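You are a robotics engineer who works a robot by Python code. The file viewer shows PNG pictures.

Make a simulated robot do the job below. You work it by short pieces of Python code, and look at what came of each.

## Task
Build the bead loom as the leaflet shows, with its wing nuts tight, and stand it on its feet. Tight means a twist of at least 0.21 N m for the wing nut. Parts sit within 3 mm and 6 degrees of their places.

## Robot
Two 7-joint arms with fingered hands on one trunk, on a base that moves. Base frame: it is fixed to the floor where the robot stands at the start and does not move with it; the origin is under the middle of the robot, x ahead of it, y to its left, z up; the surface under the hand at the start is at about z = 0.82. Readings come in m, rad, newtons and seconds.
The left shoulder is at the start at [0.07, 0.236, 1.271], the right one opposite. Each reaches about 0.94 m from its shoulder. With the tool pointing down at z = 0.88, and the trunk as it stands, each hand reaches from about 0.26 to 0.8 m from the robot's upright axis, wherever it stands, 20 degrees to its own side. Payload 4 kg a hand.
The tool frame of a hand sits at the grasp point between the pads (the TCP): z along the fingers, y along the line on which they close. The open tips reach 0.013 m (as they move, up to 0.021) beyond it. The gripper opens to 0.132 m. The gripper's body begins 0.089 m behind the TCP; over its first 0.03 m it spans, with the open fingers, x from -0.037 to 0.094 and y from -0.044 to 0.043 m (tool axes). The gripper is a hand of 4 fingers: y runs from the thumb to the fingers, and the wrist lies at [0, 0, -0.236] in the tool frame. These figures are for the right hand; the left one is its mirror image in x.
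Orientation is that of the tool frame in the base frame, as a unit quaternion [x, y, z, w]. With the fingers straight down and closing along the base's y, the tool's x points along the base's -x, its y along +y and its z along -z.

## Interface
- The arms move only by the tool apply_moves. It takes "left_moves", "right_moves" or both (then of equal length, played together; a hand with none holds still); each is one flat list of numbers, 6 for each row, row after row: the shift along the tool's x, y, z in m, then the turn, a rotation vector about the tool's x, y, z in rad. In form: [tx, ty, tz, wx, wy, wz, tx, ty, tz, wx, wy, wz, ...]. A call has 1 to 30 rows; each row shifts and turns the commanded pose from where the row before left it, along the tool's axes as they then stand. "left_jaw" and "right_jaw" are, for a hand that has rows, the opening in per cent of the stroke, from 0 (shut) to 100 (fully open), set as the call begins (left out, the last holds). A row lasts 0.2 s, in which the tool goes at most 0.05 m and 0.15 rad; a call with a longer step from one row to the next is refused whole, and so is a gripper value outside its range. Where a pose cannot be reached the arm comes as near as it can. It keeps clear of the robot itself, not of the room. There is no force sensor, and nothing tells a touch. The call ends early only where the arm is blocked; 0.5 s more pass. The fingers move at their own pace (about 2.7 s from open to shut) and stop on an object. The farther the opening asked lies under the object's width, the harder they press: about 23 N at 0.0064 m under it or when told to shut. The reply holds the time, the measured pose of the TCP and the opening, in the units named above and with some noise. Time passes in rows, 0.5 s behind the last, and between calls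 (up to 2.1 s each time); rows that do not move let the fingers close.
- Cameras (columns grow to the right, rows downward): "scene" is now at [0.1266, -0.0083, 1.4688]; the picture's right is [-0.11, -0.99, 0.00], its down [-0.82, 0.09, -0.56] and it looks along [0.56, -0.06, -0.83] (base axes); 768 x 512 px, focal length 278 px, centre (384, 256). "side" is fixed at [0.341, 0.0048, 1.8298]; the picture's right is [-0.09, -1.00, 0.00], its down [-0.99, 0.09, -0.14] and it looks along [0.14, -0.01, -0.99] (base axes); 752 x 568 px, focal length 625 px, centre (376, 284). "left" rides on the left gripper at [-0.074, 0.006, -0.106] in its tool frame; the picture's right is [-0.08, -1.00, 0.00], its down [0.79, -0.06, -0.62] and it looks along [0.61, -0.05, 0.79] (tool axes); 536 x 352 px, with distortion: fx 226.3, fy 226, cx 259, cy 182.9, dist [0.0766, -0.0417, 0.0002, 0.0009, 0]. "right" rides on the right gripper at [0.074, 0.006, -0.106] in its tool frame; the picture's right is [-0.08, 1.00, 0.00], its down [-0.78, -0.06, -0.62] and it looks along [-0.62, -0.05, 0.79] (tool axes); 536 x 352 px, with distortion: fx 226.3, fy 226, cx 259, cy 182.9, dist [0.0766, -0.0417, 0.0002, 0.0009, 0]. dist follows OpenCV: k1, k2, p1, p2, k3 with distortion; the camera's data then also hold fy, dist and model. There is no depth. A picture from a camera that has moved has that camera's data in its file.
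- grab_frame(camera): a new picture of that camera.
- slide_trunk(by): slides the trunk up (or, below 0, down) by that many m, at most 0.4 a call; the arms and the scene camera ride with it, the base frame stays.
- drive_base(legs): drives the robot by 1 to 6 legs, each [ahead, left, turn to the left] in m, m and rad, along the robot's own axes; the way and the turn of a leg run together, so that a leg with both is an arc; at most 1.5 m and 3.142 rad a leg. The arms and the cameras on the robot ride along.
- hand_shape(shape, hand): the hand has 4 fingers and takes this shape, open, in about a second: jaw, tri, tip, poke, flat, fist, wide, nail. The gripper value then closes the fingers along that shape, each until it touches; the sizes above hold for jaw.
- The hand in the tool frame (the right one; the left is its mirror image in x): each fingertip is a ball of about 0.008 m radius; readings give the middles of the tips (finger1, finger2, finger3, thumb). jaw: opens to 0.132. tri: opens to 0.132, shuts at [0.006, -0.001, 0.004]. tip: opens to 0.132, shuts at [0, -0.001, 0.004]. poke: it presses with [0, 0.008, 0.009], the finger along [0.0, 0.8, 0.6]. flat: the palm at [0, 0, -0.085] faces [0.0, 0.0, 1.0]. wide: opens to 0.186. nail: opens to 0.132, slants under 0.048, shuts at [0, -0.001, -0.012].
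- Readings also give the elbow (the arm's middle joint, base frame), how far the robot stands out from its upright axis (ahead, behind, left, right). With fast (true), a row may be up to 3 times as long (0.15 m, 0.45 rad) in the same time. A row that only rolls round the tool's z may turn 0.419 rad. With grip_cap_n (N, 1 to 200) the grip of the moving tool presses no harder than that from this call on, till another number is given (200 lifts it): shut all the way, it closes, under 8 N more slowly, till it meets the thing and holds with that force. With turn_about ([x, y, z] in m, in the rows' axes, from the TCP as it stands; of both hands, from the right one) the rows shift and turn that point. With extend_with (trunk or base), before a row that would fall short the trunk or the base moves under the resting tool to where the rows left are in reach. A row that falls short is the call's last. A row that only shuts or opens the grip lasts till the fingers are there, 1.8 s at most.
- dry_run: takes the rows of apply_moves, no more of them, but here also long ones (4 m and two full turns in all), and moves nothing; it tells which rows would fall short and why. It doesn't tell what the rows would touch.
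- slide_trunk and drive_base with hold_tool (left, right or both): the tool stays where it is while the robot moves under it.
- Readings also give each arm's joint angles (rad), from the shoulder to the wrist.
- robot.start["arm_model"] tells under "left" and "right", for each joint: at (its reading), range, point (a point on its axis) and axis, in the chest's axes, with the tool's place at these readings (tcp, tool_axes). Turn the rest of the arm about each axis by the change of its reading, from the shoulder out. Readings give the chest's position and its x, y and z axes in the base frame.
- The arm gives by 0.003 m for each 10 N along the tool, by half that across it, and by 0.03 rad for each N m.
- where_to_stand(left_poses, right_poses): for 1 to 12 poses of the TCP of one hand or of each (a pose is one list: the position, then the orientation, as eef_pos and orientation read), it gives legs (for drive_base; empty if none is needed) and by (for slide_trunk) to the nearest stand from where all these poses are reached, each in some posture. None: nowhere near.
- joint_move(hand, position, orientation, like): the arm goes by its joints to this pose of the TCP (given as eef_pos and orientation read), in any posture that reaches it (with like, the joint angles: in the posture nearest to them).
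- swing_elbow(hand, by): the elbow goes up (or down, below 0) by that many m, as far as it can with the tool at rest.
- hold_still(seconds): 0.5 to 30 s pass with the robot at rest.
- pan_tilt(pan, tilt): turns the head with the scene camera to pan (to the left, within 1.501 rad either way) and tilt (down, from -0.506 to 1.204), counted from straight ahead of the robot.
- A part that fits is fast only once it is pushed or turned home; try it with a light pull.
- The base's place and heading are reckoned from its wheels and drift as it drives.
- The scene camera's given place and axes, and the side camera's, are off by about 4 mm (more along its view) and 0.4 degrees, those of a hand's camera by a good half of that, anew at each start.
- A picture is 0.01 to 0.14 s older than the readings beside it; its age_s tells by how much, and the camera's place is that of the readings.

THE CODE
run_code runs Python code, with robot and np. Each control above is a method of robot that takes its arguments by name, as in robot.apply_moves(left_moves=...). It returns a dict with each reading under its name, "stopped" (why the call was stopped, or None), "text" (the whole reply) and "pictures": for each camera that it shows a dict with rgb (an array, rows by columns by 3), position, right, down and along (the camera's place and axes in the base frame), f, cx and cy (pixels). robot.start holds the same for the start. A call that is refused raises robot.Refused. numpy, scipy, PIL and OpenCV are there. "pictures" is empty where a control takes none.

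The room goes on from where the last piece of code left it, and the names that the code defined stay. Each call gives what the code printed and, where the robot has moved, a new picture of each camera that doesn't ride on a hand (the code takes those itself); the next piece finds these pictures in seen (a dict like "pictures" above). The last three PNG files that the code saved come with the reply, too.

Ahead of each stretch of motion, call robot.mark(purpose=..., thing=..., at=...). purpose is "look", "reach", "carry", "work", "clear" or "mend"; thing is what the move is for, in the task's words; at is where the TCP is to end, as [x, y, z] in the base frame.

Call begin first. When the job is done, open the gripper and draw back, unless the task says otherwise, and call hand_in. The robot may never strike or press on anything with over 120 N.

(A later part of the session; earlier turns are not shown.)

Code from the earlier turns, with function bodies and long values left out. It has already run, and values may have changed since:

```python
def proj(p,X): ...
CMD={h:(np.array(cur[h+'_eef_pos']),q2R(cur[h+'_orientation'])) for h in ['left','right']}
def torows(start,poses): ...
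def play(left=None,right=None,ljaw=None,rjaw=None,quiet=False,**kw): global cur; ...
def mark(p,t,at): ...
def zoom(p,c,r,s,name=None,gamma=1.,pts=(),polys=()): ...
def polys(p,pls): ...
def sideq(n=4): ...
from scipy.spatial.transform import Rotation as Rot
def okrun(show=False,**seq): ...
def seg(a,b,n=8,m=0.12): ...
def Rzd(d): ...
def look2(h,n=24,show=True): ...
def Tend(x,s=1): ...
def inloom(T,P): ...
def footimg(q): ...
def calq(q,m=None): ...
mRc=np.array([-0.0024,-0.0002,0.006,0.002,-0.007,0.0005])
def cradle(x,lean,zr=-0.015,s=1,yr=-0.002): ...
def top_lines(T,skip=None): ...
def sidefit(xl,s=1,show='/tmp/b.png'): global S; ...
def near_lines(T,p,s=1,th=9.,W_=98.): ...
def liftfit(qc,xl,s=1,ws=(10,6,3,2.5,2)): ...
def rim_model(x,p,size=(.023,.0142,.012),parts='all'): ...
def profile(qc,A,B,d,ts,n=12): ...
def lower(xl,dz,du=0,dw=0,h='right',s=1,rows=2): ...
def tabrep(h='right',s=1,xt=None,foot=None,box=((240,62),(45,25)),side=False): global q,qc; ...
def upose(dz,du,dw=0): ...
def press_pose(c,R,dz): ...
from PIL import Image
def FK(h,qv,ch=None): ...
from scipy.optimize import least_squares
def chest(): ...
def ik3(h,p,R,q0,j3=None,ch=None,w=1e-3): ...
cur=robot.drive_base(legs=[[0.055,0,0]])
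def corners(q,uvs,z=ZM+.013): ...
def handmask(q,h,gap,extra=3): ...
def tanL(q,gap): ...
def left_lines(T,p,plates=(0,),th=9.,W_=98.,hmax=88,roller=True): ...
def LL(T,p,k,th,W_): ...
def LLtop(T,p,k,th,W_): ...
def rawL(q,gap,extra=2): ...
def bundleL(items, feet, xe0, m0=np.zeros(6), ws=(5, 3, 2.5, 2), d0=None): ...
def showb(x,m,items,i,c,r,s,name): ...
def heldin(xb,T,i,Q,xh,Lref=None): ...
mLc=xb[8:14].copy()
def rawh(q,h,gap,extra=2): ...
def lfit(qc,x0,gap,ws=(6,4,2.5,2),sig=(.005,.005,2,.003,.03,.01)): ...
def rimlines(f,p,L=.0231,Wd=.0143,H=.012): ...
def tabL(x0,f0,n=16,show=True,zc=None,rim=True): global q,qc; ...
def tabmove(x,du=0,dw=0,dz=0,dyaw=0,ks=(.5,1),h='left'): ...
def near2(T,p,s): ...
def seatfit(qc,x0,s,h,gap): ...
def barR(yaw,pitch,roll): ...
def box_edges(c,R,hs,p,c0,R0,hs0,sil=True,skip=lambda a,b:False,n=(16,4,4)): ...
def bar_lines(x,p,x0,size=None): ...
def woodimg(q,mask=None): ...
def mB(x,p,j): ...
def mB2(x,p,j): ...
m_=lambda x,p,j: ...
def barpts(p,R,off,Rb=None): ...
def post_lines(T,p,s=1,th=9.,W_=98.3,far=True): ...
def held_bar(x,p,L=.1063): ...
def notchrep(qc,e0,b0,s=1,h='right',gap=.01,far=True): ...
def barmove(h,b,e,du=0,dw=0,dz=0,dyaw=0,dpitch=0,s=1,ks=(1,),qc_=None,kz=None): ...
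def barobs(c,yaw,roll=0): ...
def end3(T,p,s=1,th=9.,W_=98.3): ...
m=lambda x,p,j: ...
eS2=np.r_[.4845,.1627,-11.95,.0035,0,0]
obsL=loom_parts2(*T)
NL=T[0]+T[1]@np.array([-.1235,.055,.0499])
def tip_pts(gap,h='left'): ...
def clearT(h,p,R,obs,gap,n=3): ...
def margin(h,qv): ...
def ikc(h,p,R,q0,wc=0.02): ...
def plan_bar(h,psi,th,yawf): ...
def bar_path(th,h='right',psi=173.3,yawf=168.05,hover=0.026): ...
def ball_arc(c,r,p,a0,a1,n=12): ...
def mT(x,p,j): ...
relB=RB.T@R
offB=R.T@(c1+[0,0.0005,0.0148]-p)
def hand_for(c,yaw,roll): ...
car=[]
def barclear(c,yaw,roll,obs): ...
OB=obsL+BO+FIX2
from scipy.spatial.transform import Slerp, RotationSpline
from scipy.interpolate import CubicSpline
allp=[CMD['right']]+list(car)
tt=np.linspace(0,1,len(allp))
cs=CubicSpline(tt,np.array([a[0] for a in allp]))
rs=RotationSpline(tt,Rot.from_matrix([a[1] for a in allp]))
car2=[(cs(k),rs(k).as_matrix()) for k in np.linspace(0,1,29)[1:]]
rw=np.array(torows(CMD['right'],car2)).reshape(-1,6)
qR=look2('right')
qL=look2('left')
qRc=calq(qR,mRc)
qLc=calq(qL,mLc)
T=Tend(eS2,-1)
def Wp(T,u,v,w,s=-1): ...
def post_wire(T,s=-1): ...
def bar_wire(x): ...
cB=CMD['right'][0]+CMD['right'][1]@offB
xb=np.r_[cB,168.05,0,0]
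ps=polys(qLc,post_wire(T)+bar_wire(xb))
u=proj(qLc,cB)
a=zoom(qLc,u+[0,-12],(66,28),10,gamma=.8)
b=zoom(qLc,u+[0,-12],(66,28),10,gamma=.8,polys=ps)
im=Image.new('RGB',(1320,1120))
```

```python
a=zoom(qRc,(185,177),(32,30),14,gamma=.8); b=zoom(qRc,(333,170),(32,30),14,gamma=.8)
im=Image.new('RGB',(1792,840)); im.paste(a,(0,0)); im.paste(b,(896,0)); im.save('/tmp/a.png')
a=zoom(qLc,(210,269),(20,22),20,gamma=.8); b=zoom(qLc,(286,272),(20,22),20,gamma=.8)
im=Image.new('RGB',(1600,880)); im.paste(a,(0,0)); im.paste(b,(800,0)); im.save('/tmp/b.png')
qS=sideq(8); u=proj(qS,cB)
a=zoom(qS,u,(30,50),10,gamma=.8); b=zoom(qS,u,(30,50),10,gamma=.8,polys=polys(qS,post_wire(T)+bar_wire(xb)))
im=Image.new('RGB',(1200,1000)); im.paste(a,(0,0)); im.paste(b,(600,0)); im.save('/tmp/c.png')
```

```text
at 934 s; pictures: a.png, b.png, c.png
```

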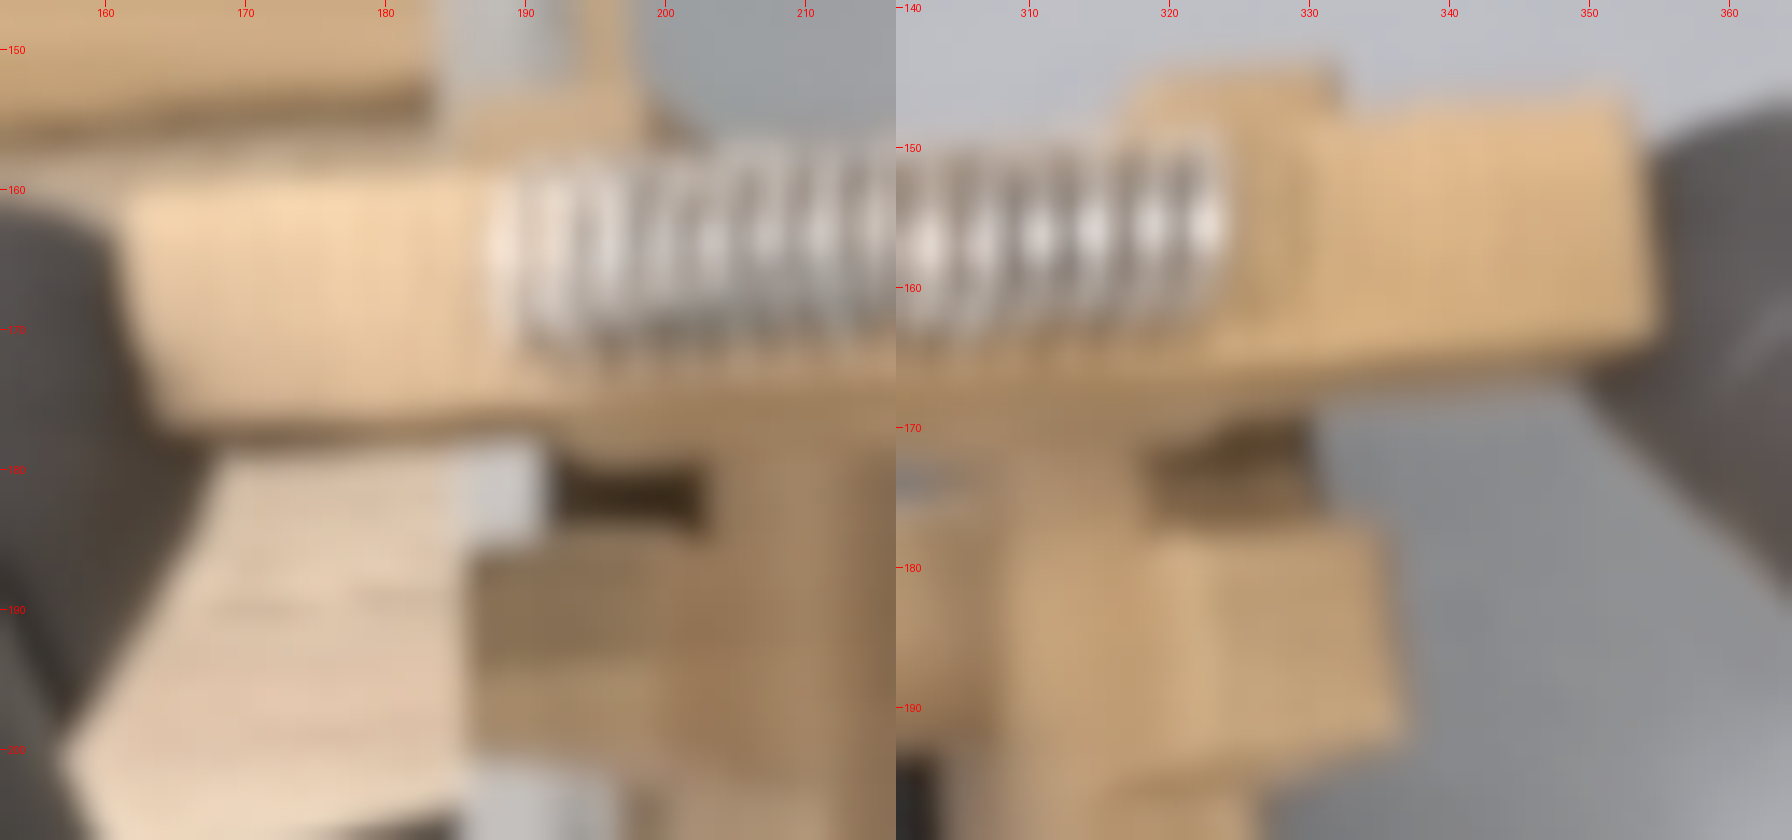

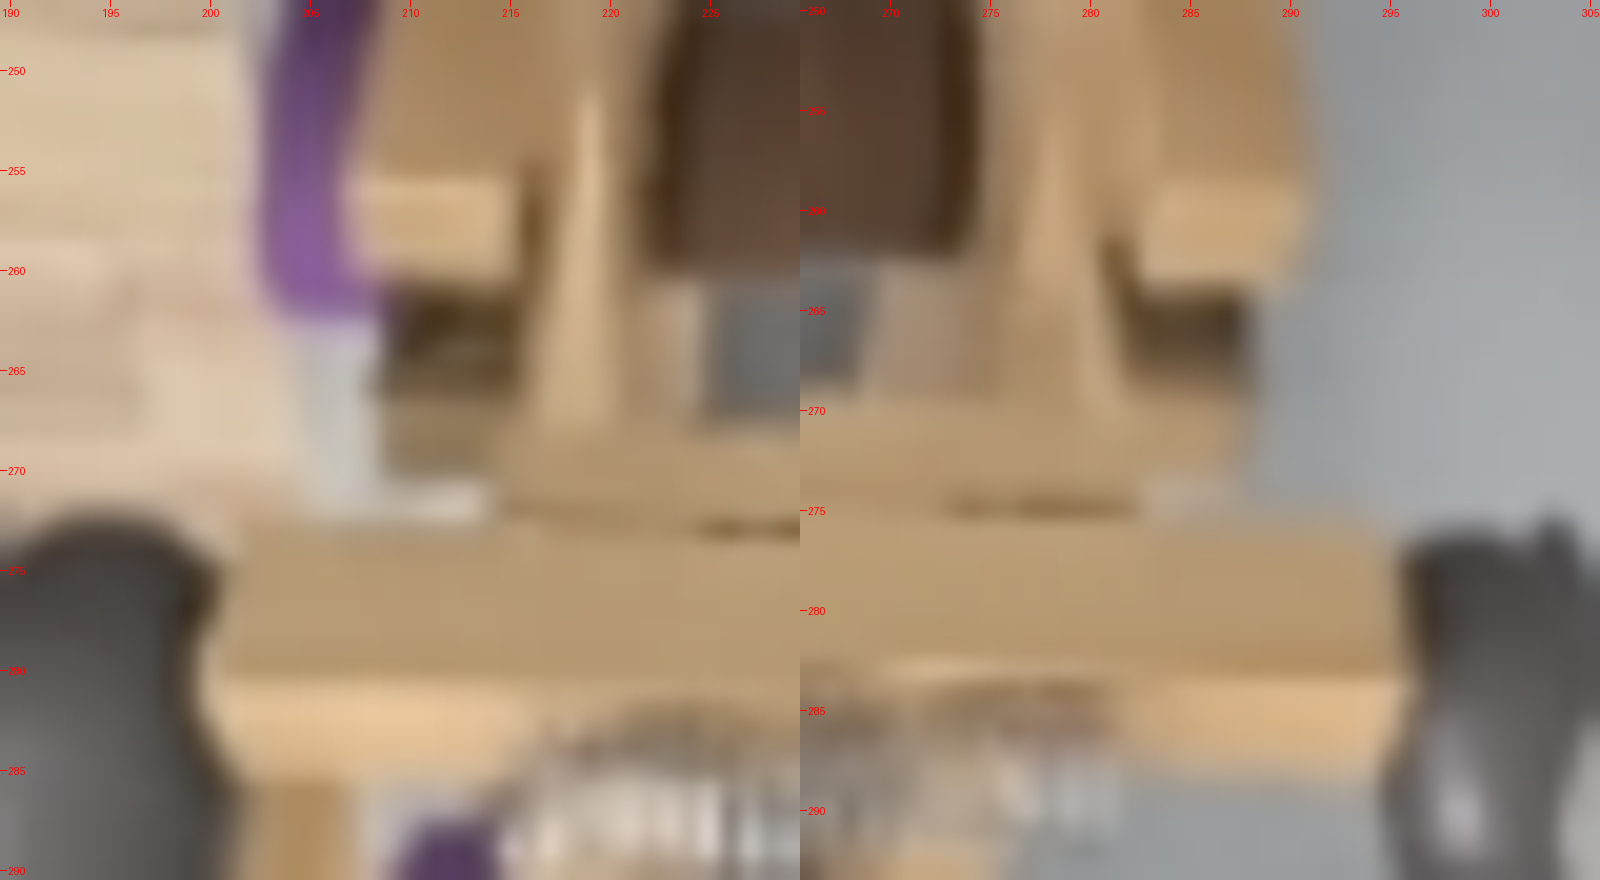

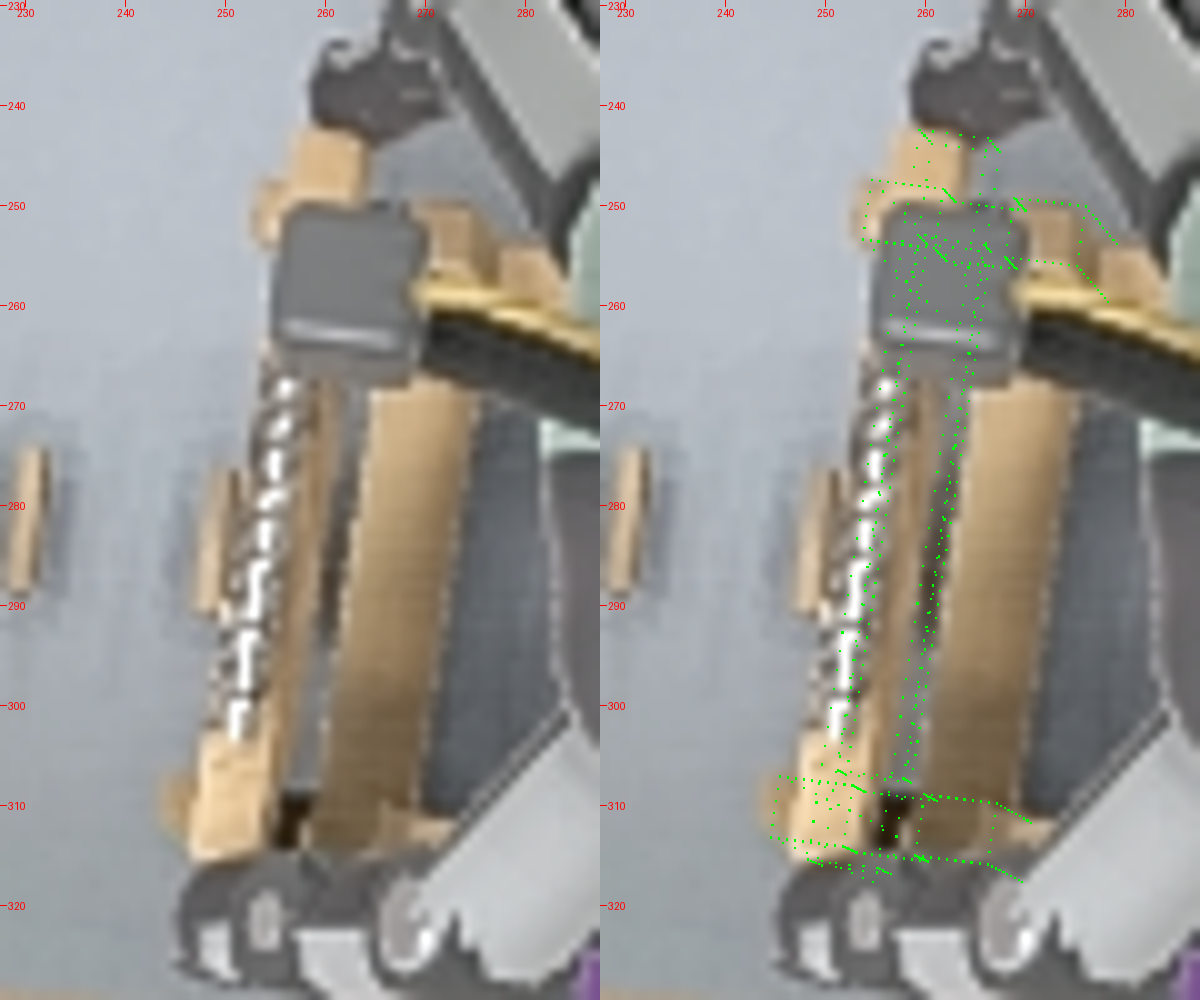

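```python
def campert(p,d,about):
    q=dict(p); Rm=Rot.from_rotvec(d[3:6]).as_matrix(); q['position']=about+Rm@(p['position']-about)+d[:3]
    for k in ('right','down','along'): q[k]=Rm@np.array(p[k])
    return q
# bar points in loom-like local coords: (du outboard, dv up, dw toward the robot) from the beam centre, mm
def barP(x,a):
    Rl=Rot.from_rotvec(np.radians(x[3:6])).as_matrix(); l=np.array(x[:3])+Rl@np.array(a,float)
    return Wp(T,123.5+l[0],55+l[1],49.15+l[2])
def relfit(cams,obs,x0,show=True):
    n=len(cams)
    def res(z):
        x=z[:6]; out=[]; cs_=[campert(c,z[6+6*i:12+6*i]*1e-3,NL) for i,c in enumerate(cams)]
        for ci,kind,a,uv,w in obs:
            P=barP(x,a) if kind=='b' else Wp(T,*a)
            out+=list((proj(cs_[ci],P)-np.array(uv))*np.array(w)/.4)
        for i in range(n): out+=list(z[6+6*i:9+6*i]/2.5)+list(z[9+6*i:12+6*i]/8)
        out+=list((x-np.array(x0))/[4,3,4,3,3,8])
        return np.array(out)
    s=least_squares(res,np.r_[x0,np.zeros(6*n)],loss='soft_l1'); sd=np.sqrt(np.diag(np.linalg.inv(s.jac.T@s.jac)))
    if show:
        print('bar du,dv,dw,(about u: pitch, v: yaw, w: roll)',s.x[:6].round(2),'sd',sd[:6].round(2)); print('cams',s.x[6:].reshape(n,6).round(1))
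        print((s.fun[:2*len(obs)].reshape(-1,2)*.4).round(1).tolist())
    return s.x,[campert(c,s.x[6+6*i:12+6*i]*1e-3,NL) for i,c in enumerate(cams)]
h=53.15
obs=[(0,'b',(5,5,h),(161.2,160.1),(.5,1)),(0,'b',(-5,5,h),(163.9,177.2),(.3,1)),(0,'b',(-5,-5,h),(168.9,178.8),(0,1)),
(0,'b',(5,5,-h),(352.9,146.1),(1,1)),(0,'b',(-5,5,-h),(355.2,164.1),(1,1)),(0,'b',(-5,-5,-h),(349.4,166.5),(.3,1)),(0,'b',(-4.75,-11,39.3),(193.9,179.8),(.3,.7)),
(0,'l',(118.2,60,98.3),(185.8,185.6),(1,.5)),(0,'l',(107.5,60,98.3),(185.8,200.9),(1,1)),(0,'l',(139.5,60,98.3),(183.7,153.1),(.3,1)),(0,'l',(120,50,98.3),(191.6,181),(.7,0)),(0,'l',(120,50,89.3),(202.9,181),(.7,0)),
(0,'l',(139.5,60,0),(332.2,144.0),(1,1)),(0,'l',(139.5,60,9),(317.6,144.6),(.5,1)),(0,'l',(118.2,60,0),(335.4,176.8),(1,.5)),(0,'l',(107.5,60,0),(337.2,192.4),(1,1)),(0,'l',(121,50,0),(330.1,168.8),(.7,0)),(0,'l',(120,50,9),(317.9,172),(.7,0)),
(1,'l',(139.5,60,98.3),(207.3,255.5),(.7,1)),(1,'l',(139.5,60,89.3),(215.5,255.6),(.7,1)),(1,'l',(128.8,60,89.3),(215.3,260.9),(.7,.6)),(1,'l',(118.2,60,98.3),(208.5,266.4),(1,.5)),(1,'l',(107.5,60,98.3),(208.7,270.5),(1,1)),
(1,'l',(139.5,60,0),(291.1,258.6),(1,1)),(1,'l',(139.5,60,9),(282.9,258.4),(.5,.7)),(1,'l',(128.8,60,9),(282.5,263.8),(.7,.6)),(1,'l',(118.2,60,0),(288,269),(1,.4)),(1,'l',(107.5,60,0),(287.2,273.5),(.7,.7)),
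(1,'b',(5,-5,h),(200.8,272.6),(.3,1)),(1,'b',(5,5,h),(199.5,280.4),(1,1)),(1,'b',(-5,5,h),(201.2,285.3),(.3,1)),
(1,'b',(5,-5,-h),(295,275.9),(.5,1)),(1,'b',(5,5,-h),(296.2,283.5),(1,1)),(1,'b',(-5,5,-h),(294.4,288.8),(.5,1))]
z,cs_=relfit([qRc,qLc],obs,[0,24,0,0,0,0])
print('side overlay check')
for a in ((5,5,h),(-5,5,h),(5,5,-h),(-5,5,-h)): print(a,proj(qS,barP(z[:6],a)).round(1))
for a in ((139.5,60,0),(139.5,60,9),(107.5,60,0),(139.5,60,98.3),(139.5,60,89.3),(107.5,60,98.3)): print(a,proj(qS,Wp(T,*a)).round(1))
```

```text
bar du,dv,dw,(about u: pitch, v: yaw, w: roll) [ 1.47 24.94  0.24  0.19 -0.35  0.99] sd [0.27 0.32 0.24 0.37 0.21 1.83]
cams [[-0.5 -0.6  4.6 -1.6 -0.4  2.4]
 [ 1.2  0.1  1.1  0.8 -5.1 -0.9]]
[[-0.1, -0.3], [-0.8, 0.1], [0.0, 0.8], [0.3, -0.3], [-0.1, -0.1], [-0.2, 1.0], [0.5, -0.5], [-0.1, -0.4], [0.0, -0.1], [0.5, 0.7], [-0.4, 0.0], [0.5, 0.0], [-0.0, -0.1], [0.3, 0.3], [-0.1, -0.5], [-0.3, -0.0], [0.5, 0.0], [-0.2, 0.0], [-0.1, -0.1], [-0.3, 0.1], [0.1, 0.1], [-0.2, -0.3], [0.1, 0.1], [0.1, 0.3], [0.4, 0.1], [-0.1, -0.1], [0.5, -0.1], [-0.0, 0.1], [0.2, -0.6], [0.1, 0.3], [-0.2, -0.0], [-0.1, -0.4], [-0.3, 0.7], [0.0, -0.3]]
side overlay check
(5, 5, 53.15) [247.4 315.5]
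(-5, 5, 53.15) [254.4 316.3]
(5, 5, -53.15) [258.1 242.4]
(-5, 5, -53.15) [265.  243.2]
(139.5, 60, 0) [254.7 247.5]
(139.5, 60, 9) [253.8 253.5]
(107.5, 60, 0) [276.1 250.1]
(139.5, 60, 98.3) [244.6 313.2]
(139.5, 60, 89.3) [245.5 307.1]
(107.5, 60, 98.3) [266.3 315.9]
at 934 s; pictures: none, as the robot has not moved
```

```python
print(cur["right joints allow a turn about the tool's z of"], [j['range'] for j in robot.start['arm_model']['right']['joints']] if 'joints' in robot.start['arm_model']['right'] else robot.start['arm_model']['right'].keys())
Lx=T[1]
def bmove(du,dv,dw,dyaw=0,ks=(1,),kv=None,dpitch=0):
    p,R=CMD['right']; c=p+R@offB; out=[]
    for i,k in enumerate(ks):
        k2=k if kv is None else kv[i]
        D=Rzd(dyaw*k)@Rot.from_rotvec(Lx[:,0]*np.radians(dpitch)*k).as_matrix(); d=((-Lx[:,0]*du+Lx[:,2]*dw)*k+np.array([0,0,dv])*k2)*1e-3
        out.append((c+d+D@(p-c),D@R))
    return out
sq=bmove(-1.45,-8,-0.2,-0.3,ks=(.4,.85,1,1),kv=(.2,.55,.87,1))
print(Lx.round(3), sq[-1][0]-CMD['right'][0])
assert okrun(right=sq)
mark('carry','left spring bar',sq[-1][0])
play(right=sq)
qR=look2('right'); qL=look2('left'); qRc=calq(qR,mRc); qLc=calq(qL,mLc)
a=zoom(qRc,(180,180),(32,30),14,gamma=.8); b=zoom(qRc,(335,172),(32,30),14,gamma=.8)
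im=Image.new('RGB',(1792,840)); im.paste(a,(0,0)); im.paste(b,(896,0)); im.save('/tmp/a.png')
a=zoom(qLc,(210,266),(20,22),20,gamma=.8); b=zoom(qLc,(286,269),(20,22),20,gamma=.8)
im=Image.new('RGB',(1600,880)); im.paste(a,(0,0)); im.paste(b,(800,0)); im.save('/tmp/b.png')
```

```text
[6.283, -0.175] dict_keys(['at', 'range', 'point', 'axis', 'slides', 'tcp', 'tool_axes'])
[[-0.207  0.    -0.978]
 [-0.978 -0.     0.207]
 [ 0.     1.     0.   ]] [-0.0001 -0.0015 -0.008 ]
right t=935.4 pos [0.4856 0.158  0.9403] err mm [ 0.7 -1.1  0.3] rot mrad [-1.6  3.9  4.2] open 0.1023 q [1.717, 0.281, -2.145, 2.026, -0.225, -0.295, -2.99]
  psi 257.89 tcp [0.486  0.1575 0.9404] pos err [ 1.13 -1.58  0.46] rot err [-3.5  3.6  2.5] tips [ -0.6  57.8   5.9  -0.4 -62.6   3.8]
  psi 77.95 tcp [0.5199 0.3364 0.9748] pos err [-0.06  1.44 -0.19] rot err [-6.3 -0.5 -0.9] tips [ -0.2  37.5   5.    0.1 -39.1   4.2]
at 935 s; pictures: scene, side, a.png, b.png
```

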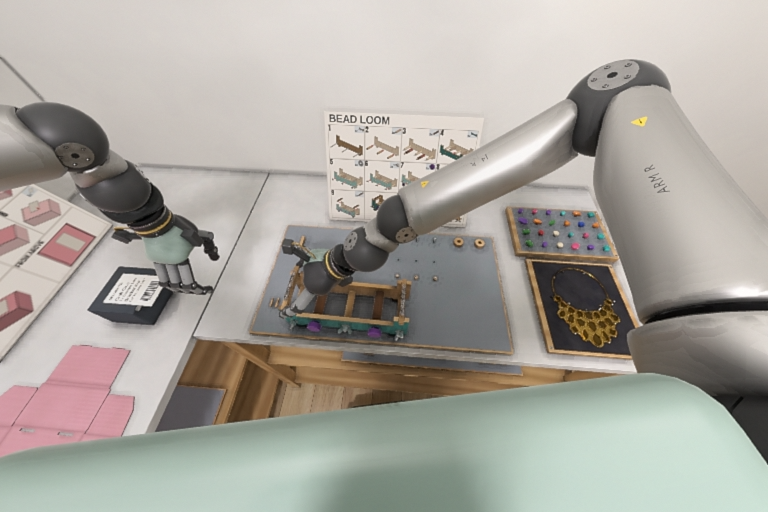

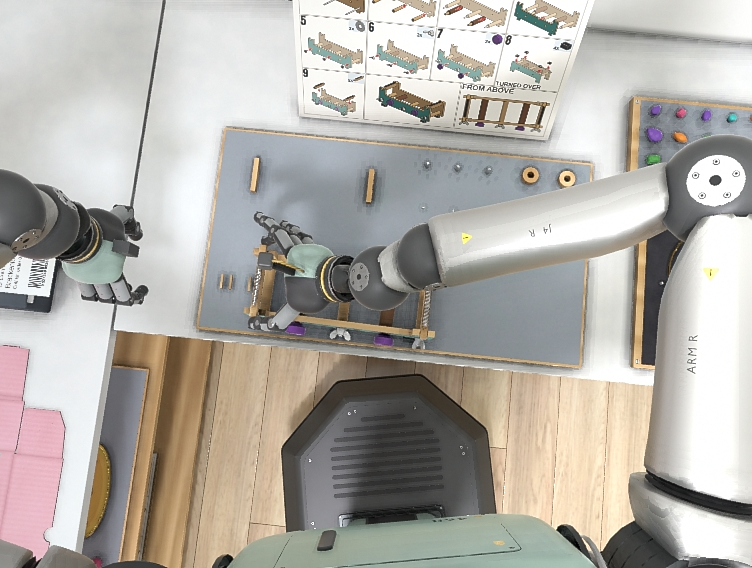

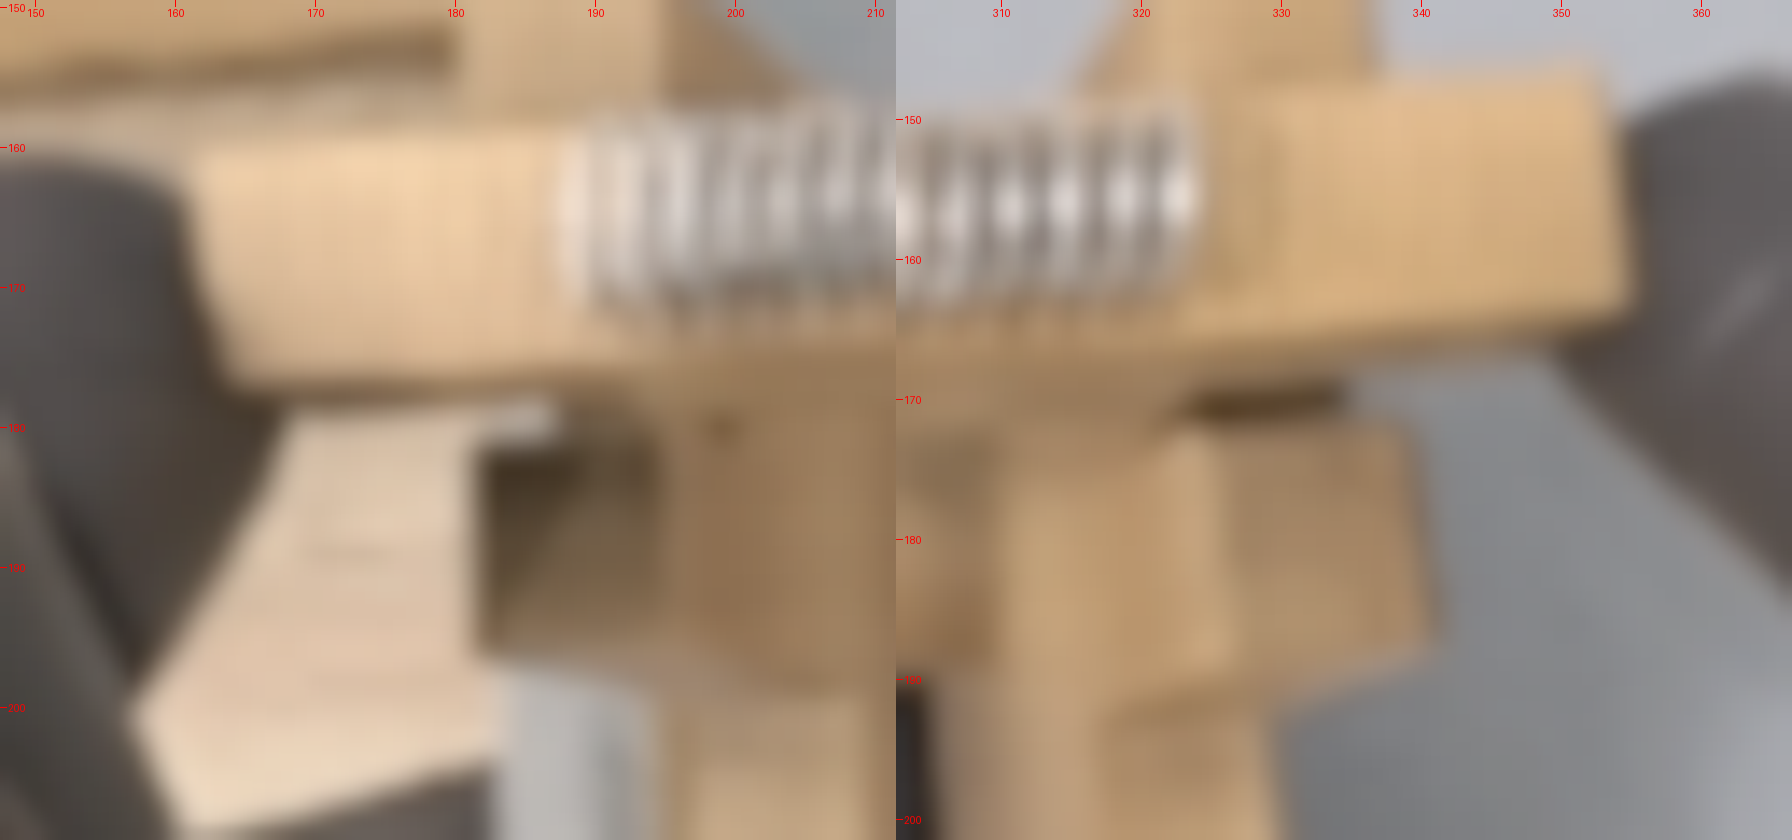

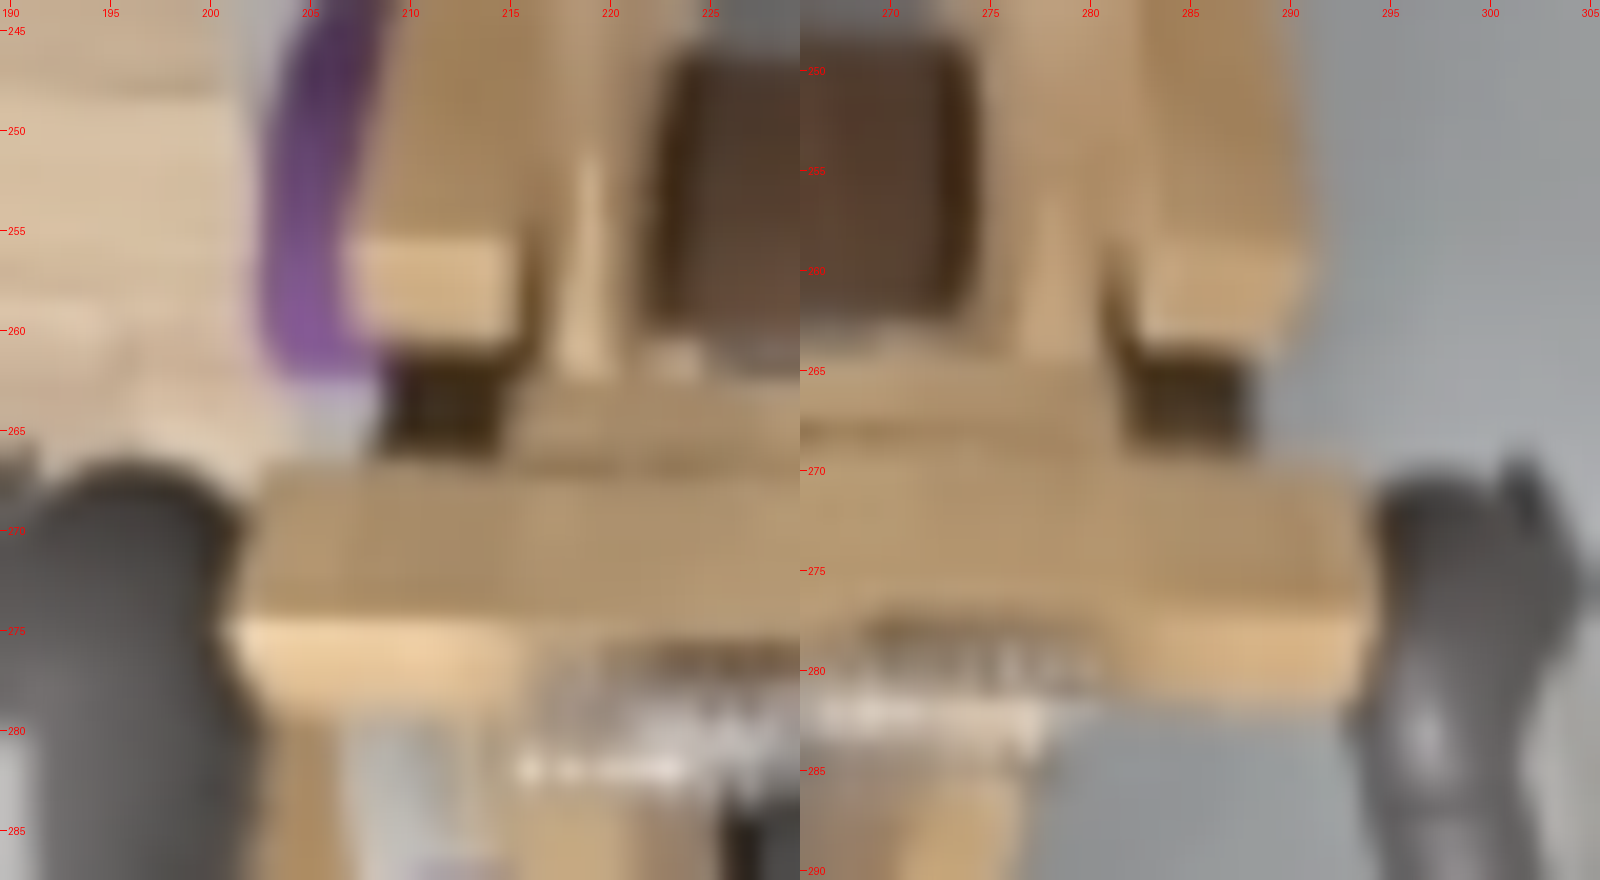

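```python
obsRb=[o for o in obs if o[0]==0 and o[1]=='b'][:-1]; obsLl=[o for o in obs if o[0]==1 and o[1]=='l']
obs2=obsRb+obsLl+[(0,'l',(118.2,60,98.3),(181.4,180.9),(1,.5)),(0,'l',(107.5,60,98.3),(181.6,196.6),(1,1)),(0,'l',(112,60,89.3),(194.8,190),(.7,0)),(0,'l',(136,60,98.3),(180.4,151),(.7,0)),(0,'l',(136,60,89.3),(194.8,151),(.7,0)),
(0,'l',(118.2,60,0),(339.4,171.6),(1,.5)),(0,'l',(107.5,60,0),(341.9,187.6),(1,1)),(0,'l',(119,50,0),(334.9,169.4),(.7,0)),(0,'l',(134.5,60,0),(337.3,146.5),(1,0)),
(1,'b',(5,-5,h),(202,266.6),(.3,1)),(1,'b',(5,5,h),(200.6,274.4),(1,1)),(1,'b',(-5,5,h),(202.6,279.1),(.3,1)),
(1,'b',(5,-5,-h),(293.75,270),(.5,1)),(1,'b',(5,5,-h),(294.5,277.1),(1,1)),(1,'b',(-5,5,-h),(292.75,282.1),(.5,1))]
z,cs_=relfit([qRc,qLc],obs2,[0,17,0,0,0,0])
```

```text
bar du,dv,dw,(about u: pitch, v: yaw, w: roll) [-0.33 16.51  0.61 -0.02 -0.34  3.37] sd [0.23 0.33 0.24 0.39 0.23 1.45]
cams [[-0.5  0.5  4.5 -1.6  1.   3.6]
 [ 1.2 -0.   1.   1.2 -4.8 -1.6]]
[[-0.1, -0.4], [-0.7, 0.2], [0.0, 0.2], [0.5, -0.4], [-0.1, 0.0], [-0.2, 0.3], [-0.1, -0.1], [-0.3, 0.1], [0.1, 0.1], [-0.2, -0.3], [0.1, 0.1], [0.1, 0.3], [0.3, 0.1], [-0.1, -0.1], [0.5, -0.0], [-0.0, 0.1], [-0.1, -0.5], [-0.2, 0.2], [0.6, -0.0], [0.5, 0.0], [0.1, 0.0], [0.2, -0.7], [-0.5, 0.1], [0.0, 0.0], [-0.3, -0.0], [0.2, -0.3], [0.3, 0.3], [-0.3, -0.2], [-0.3, -0.6], [-0.2, 0.7], [0.0, -0.2]]
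at 935 s; pictures: none, as the robot has not moved
```

```python
sq=bmove(0.3,-7,-0.65,-0.3,ks=(.7,1,1,1,1),kv=(0,.05,.35,.75,1))
assert okrun(right=sq)
mark('carry','left spring bar',sq[-1][0])
play(right=sq)
def two():
    global qR,qL,qRc,qLc
    qR=look2('right'); qL=look2('left'); qRc=calq(qR,mRc); qLc=calq(qL,mLc)
    a=zoom(qRc,(180,172),(32,30),14,gamma=.8); b=zoom(qRc,(335,162),(32,30),14,gamma=.8)
    im=Image.new('RGB',(1792,840)); im.paste(a,(0,0)); im.paste(b,(896,0)); im.save('/tmp/a.png')
    a=zoom(qLc,(210,262),(20,22),20,gamma=.8); b=zoom(qLc,(286,265),(20,22),20,gamma=.8)
    im=Image.new('RGB',(1600,880)); im.paste(a,(0,0)); im.paste(b,(800,0)); im.save('/tmp/b.png')
two()
```

```text
right t=936.6 pos [0.4853 0.1584 0.934 ] err mm [-0.3 -0.8  1. ] rot mrad [-5.4  4.9 -2.8] open 0.1023 q [1.703, 0.276, -2.15, 2.016, -0.22, -0.305, -2.993]
  psi 257.54 tcp [0.486  0.1594 0.9338] pos err [0.5  0.14 0.85] rot err [-3.7  4.5  1.6] tips [ -0.6  57.8   5.9  -0.4 -62.6   3.8]
  psi 77.95 tcp [0.52   0.3363 0.9748] pos err [ 0.04  1.34 -0.19] rot err [-6.2 -0.5 -0.9] tips [ -0.2  37.5   5.    0.1 -39.1   4.2]
at 937 s; pictures: scene, side, a.png, b.png
```

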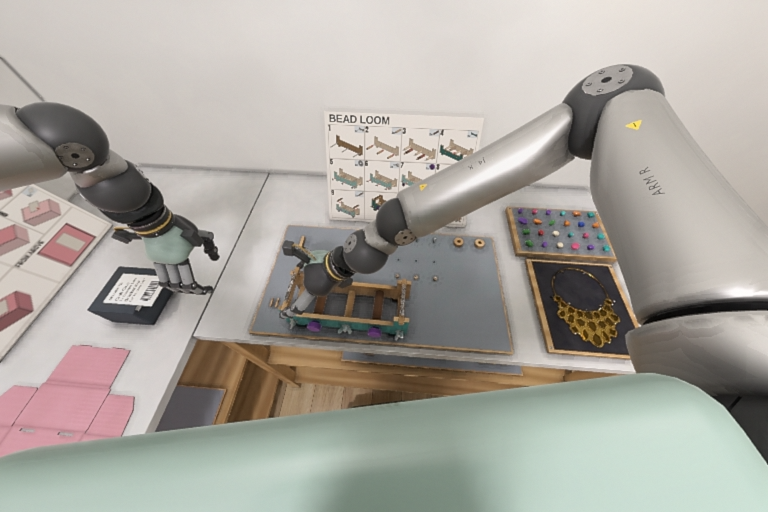

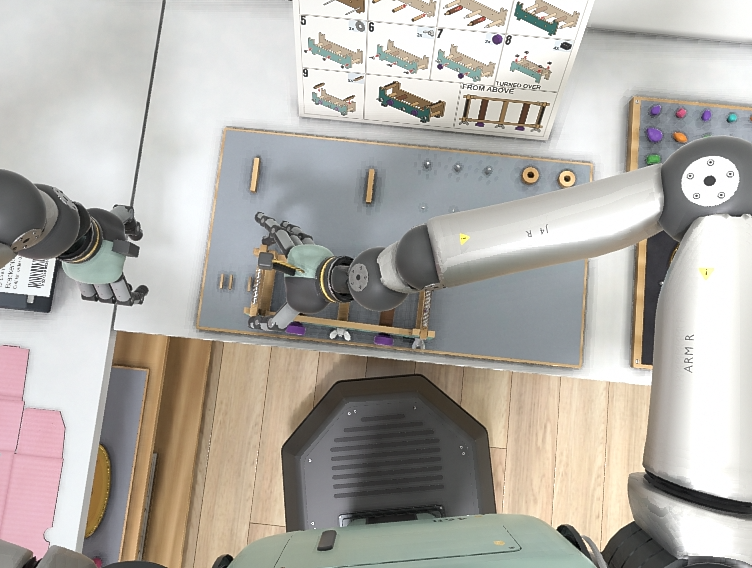

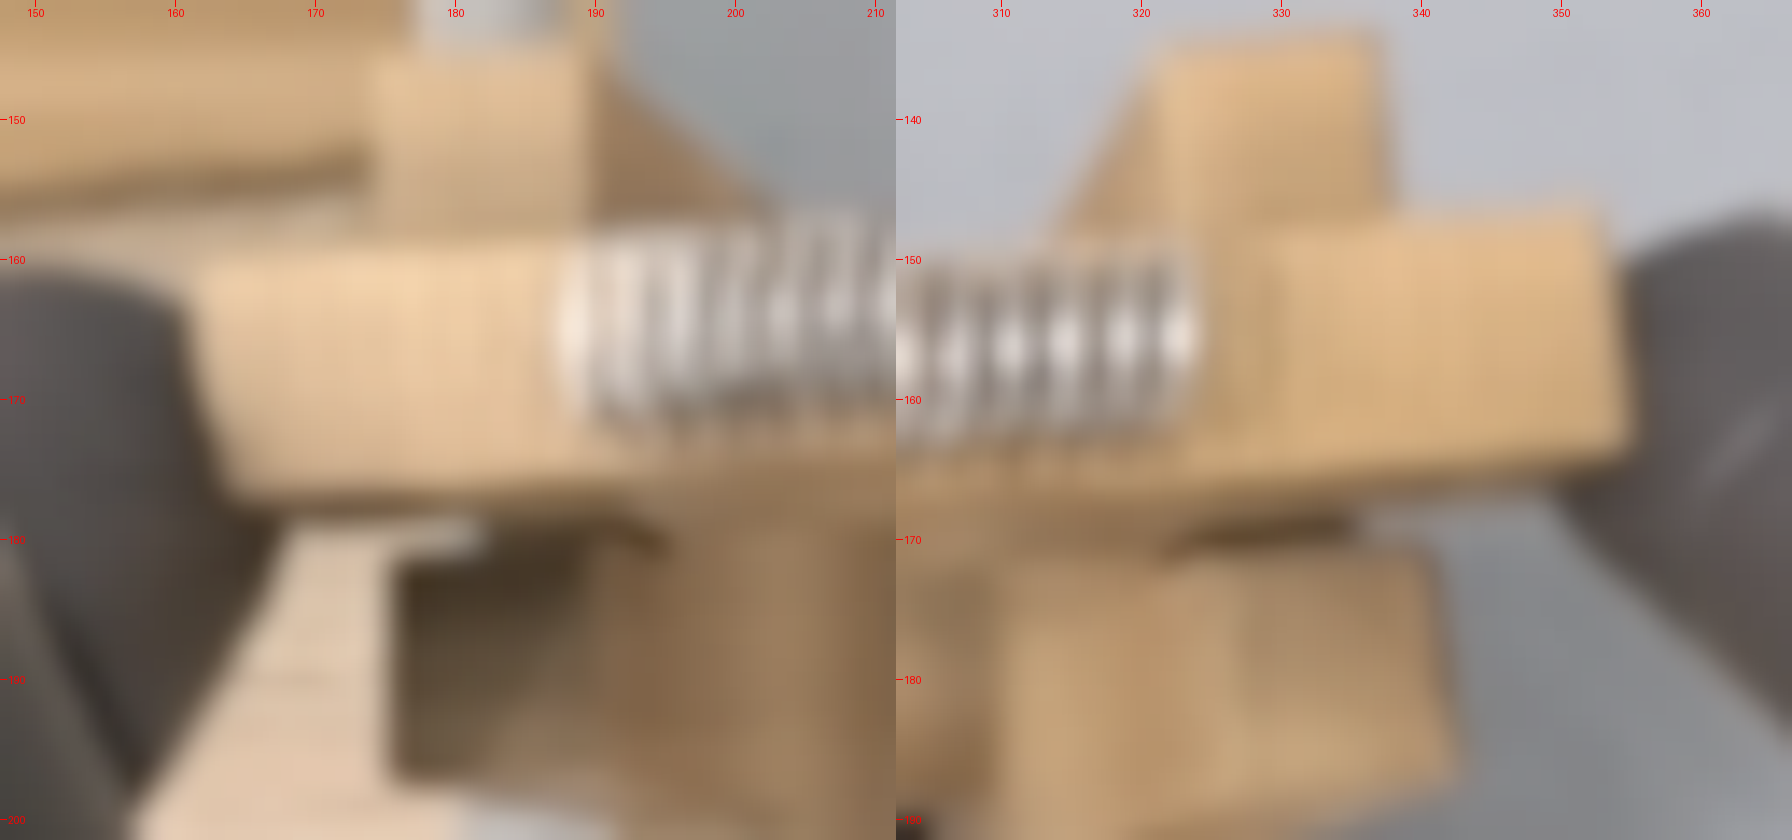

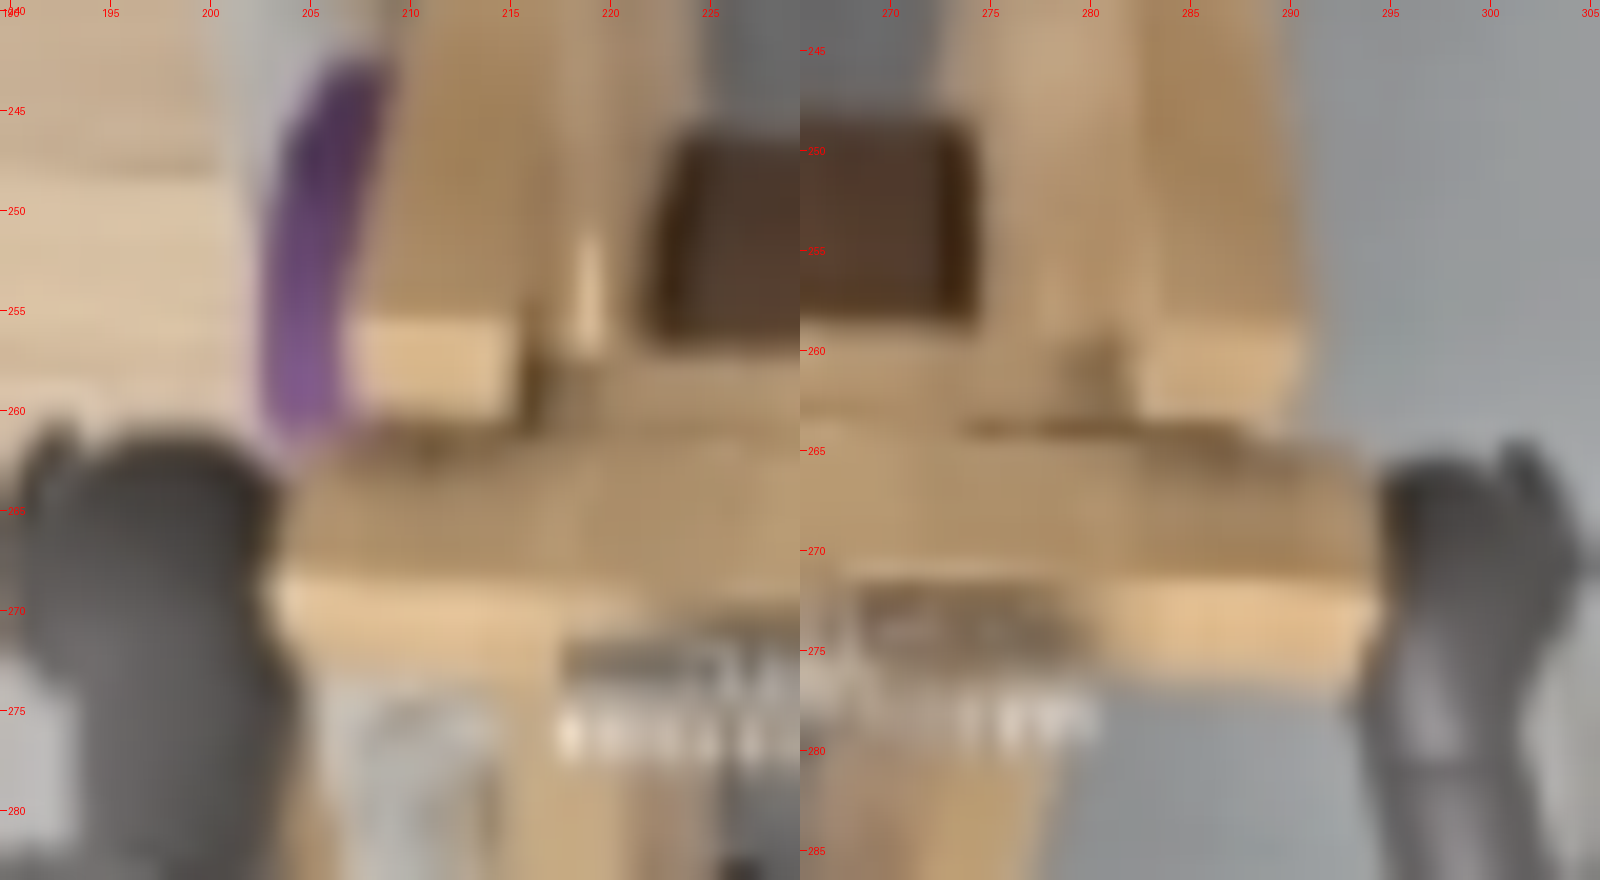

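```python
obs3=obsRb+obsLl+[(0,'l',(118.2,60,98.3),(175.2,180.9),(1,.5)),(0,'l',(107.5,60,98.3),(175.2,197.4),(1,1)),(0,'l',(139.5,60,98.3),(174.1,145.4),(.7,1)),(0,'l',(139.5,60,89.3),(189.8,145.2),(.7,.7)),
(0,'l',(118.2,60,0),(341,170.4),(1,.5)),(0,'l',(107.5,60,0),(343.5,187.2),(1,1)),(0,'l',(139.5,60,0),(337.3,133.5),(1,1)),(0,'l',(139.5,60,9),(321,134.7),(.7,1)),
(1,'b',(5,5,h),(202.75,268.6),(1,1)),(1,'b',(-5,5,h),(204.3,273.6),(.3,1)),
(1,'b',(5,-5,-h),(294.2,264.75),(.5,1)),(1,'b',(5,5,-h),(294.75,271.5),(1,1)),(1,'b',(-5,5,-h),(293,277.1),(.5,1))]
z,cs_=relfit([qRc,qLc],obs3,[0,10,0,0,0,0])
obsT=[o for o in obsL]
for k in (0,5,10):
    sq=bmove(-.5,-k,0.3,0); print(k,clearT('right',*sq[-1],obsL,0.1063,3))
```

```text
bar du,dv,dw,(about u: pitch, v: yaw, w: roll) [ 0.26 10.02 -0.48  0.19 -0.03  3.24] sd [0.19 0.34 0.23 0.43 0.19 1.53]
cams [[ 0.7 -1.   4.7 -0.5 -0.3  4.8]
 [ 1.1  0.1  1.   1.6 -4.8 -1.5]]
[[-0.1, -0.3], [-0.7, 0.2], [0.0, 0.2], [0.5, -0.4], [-0.1, 0.0], [-0.2, 0.4], [-0.1, -0.1], [-0.3, 0.1], [0.1, 0.1], [-0.2, -0.3], [0.1, 0.1], [0.1, 0.3], [0.3, 0.1], [-0.1, -0.1], [0.5, -0.0], [-0.0, 0.1], [0.0, -0.5], [0.1, 0.2], [0.5, 0.3], [-0.3, -0.3], [-0.1, -0.8], [-0.6, -0.1], [0.0, 0.0], [0.5, 0.1], [0.3, 0.2], [-0.2, -0.6], [-0.3, -0.3], [-0.2, 1.0], [0.1, -0.5]]
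0 [(3.2, 'teal post', 'th.0'), (4.9, 'wood post', 'f2.0'), (26.8, 'teal', 'th.0')]
5 [(1.9, 'teal post', 'th.0'), (3.9, 'wood post', 'f2.0'), (22.1, 'teal', 'th.0')]
10 [(0.7, 'teal post', 'th.0'), (2.9, 'wood post', 'f2.0'), (17.6, 'teal', 'th.0')]
at 937 s; pictures: none, as the robot has not moved
```

```python
sq=bmove(-0.2,-11.2,0.25,0,ks=(.7,1,1,1,1,1,1),kv=(.08,.22,.42,.64,.84,.96,1))
assert okrun(right=sq)
mark('carry','left spring bar',sq[-1][0])
play(right=sq)
two()
```

```text
right t=938.5 pos [0.4839 0.159  0.922 ] err mm [-1.4 -0.1  0.2] rot mrad [-2.3  4.  -1.5] open 0.0998 q [1.695, 0.264, -2.175, 2.004, -0.192, -0.311, -3.004]
  psi 257.41 tcp [0.4864 0.1598 0.9219] pos err [1.1  0.68 0.18] rot err [-2.9  4.9 -0.7] tips [  0.7  56.4   5.4   0.4 -61.4   4. ]
  psi 77.95 tcp [0.52   0.3363 0.9748] pos err [-0.05  1.32 -0.18] rot err [-6.4 -0.5 -0.8] tips [ -0.2  37.5   5.    0.1 -39.1   4.2]
at 938 s; pictures: scene, side, a.png, b.png
```

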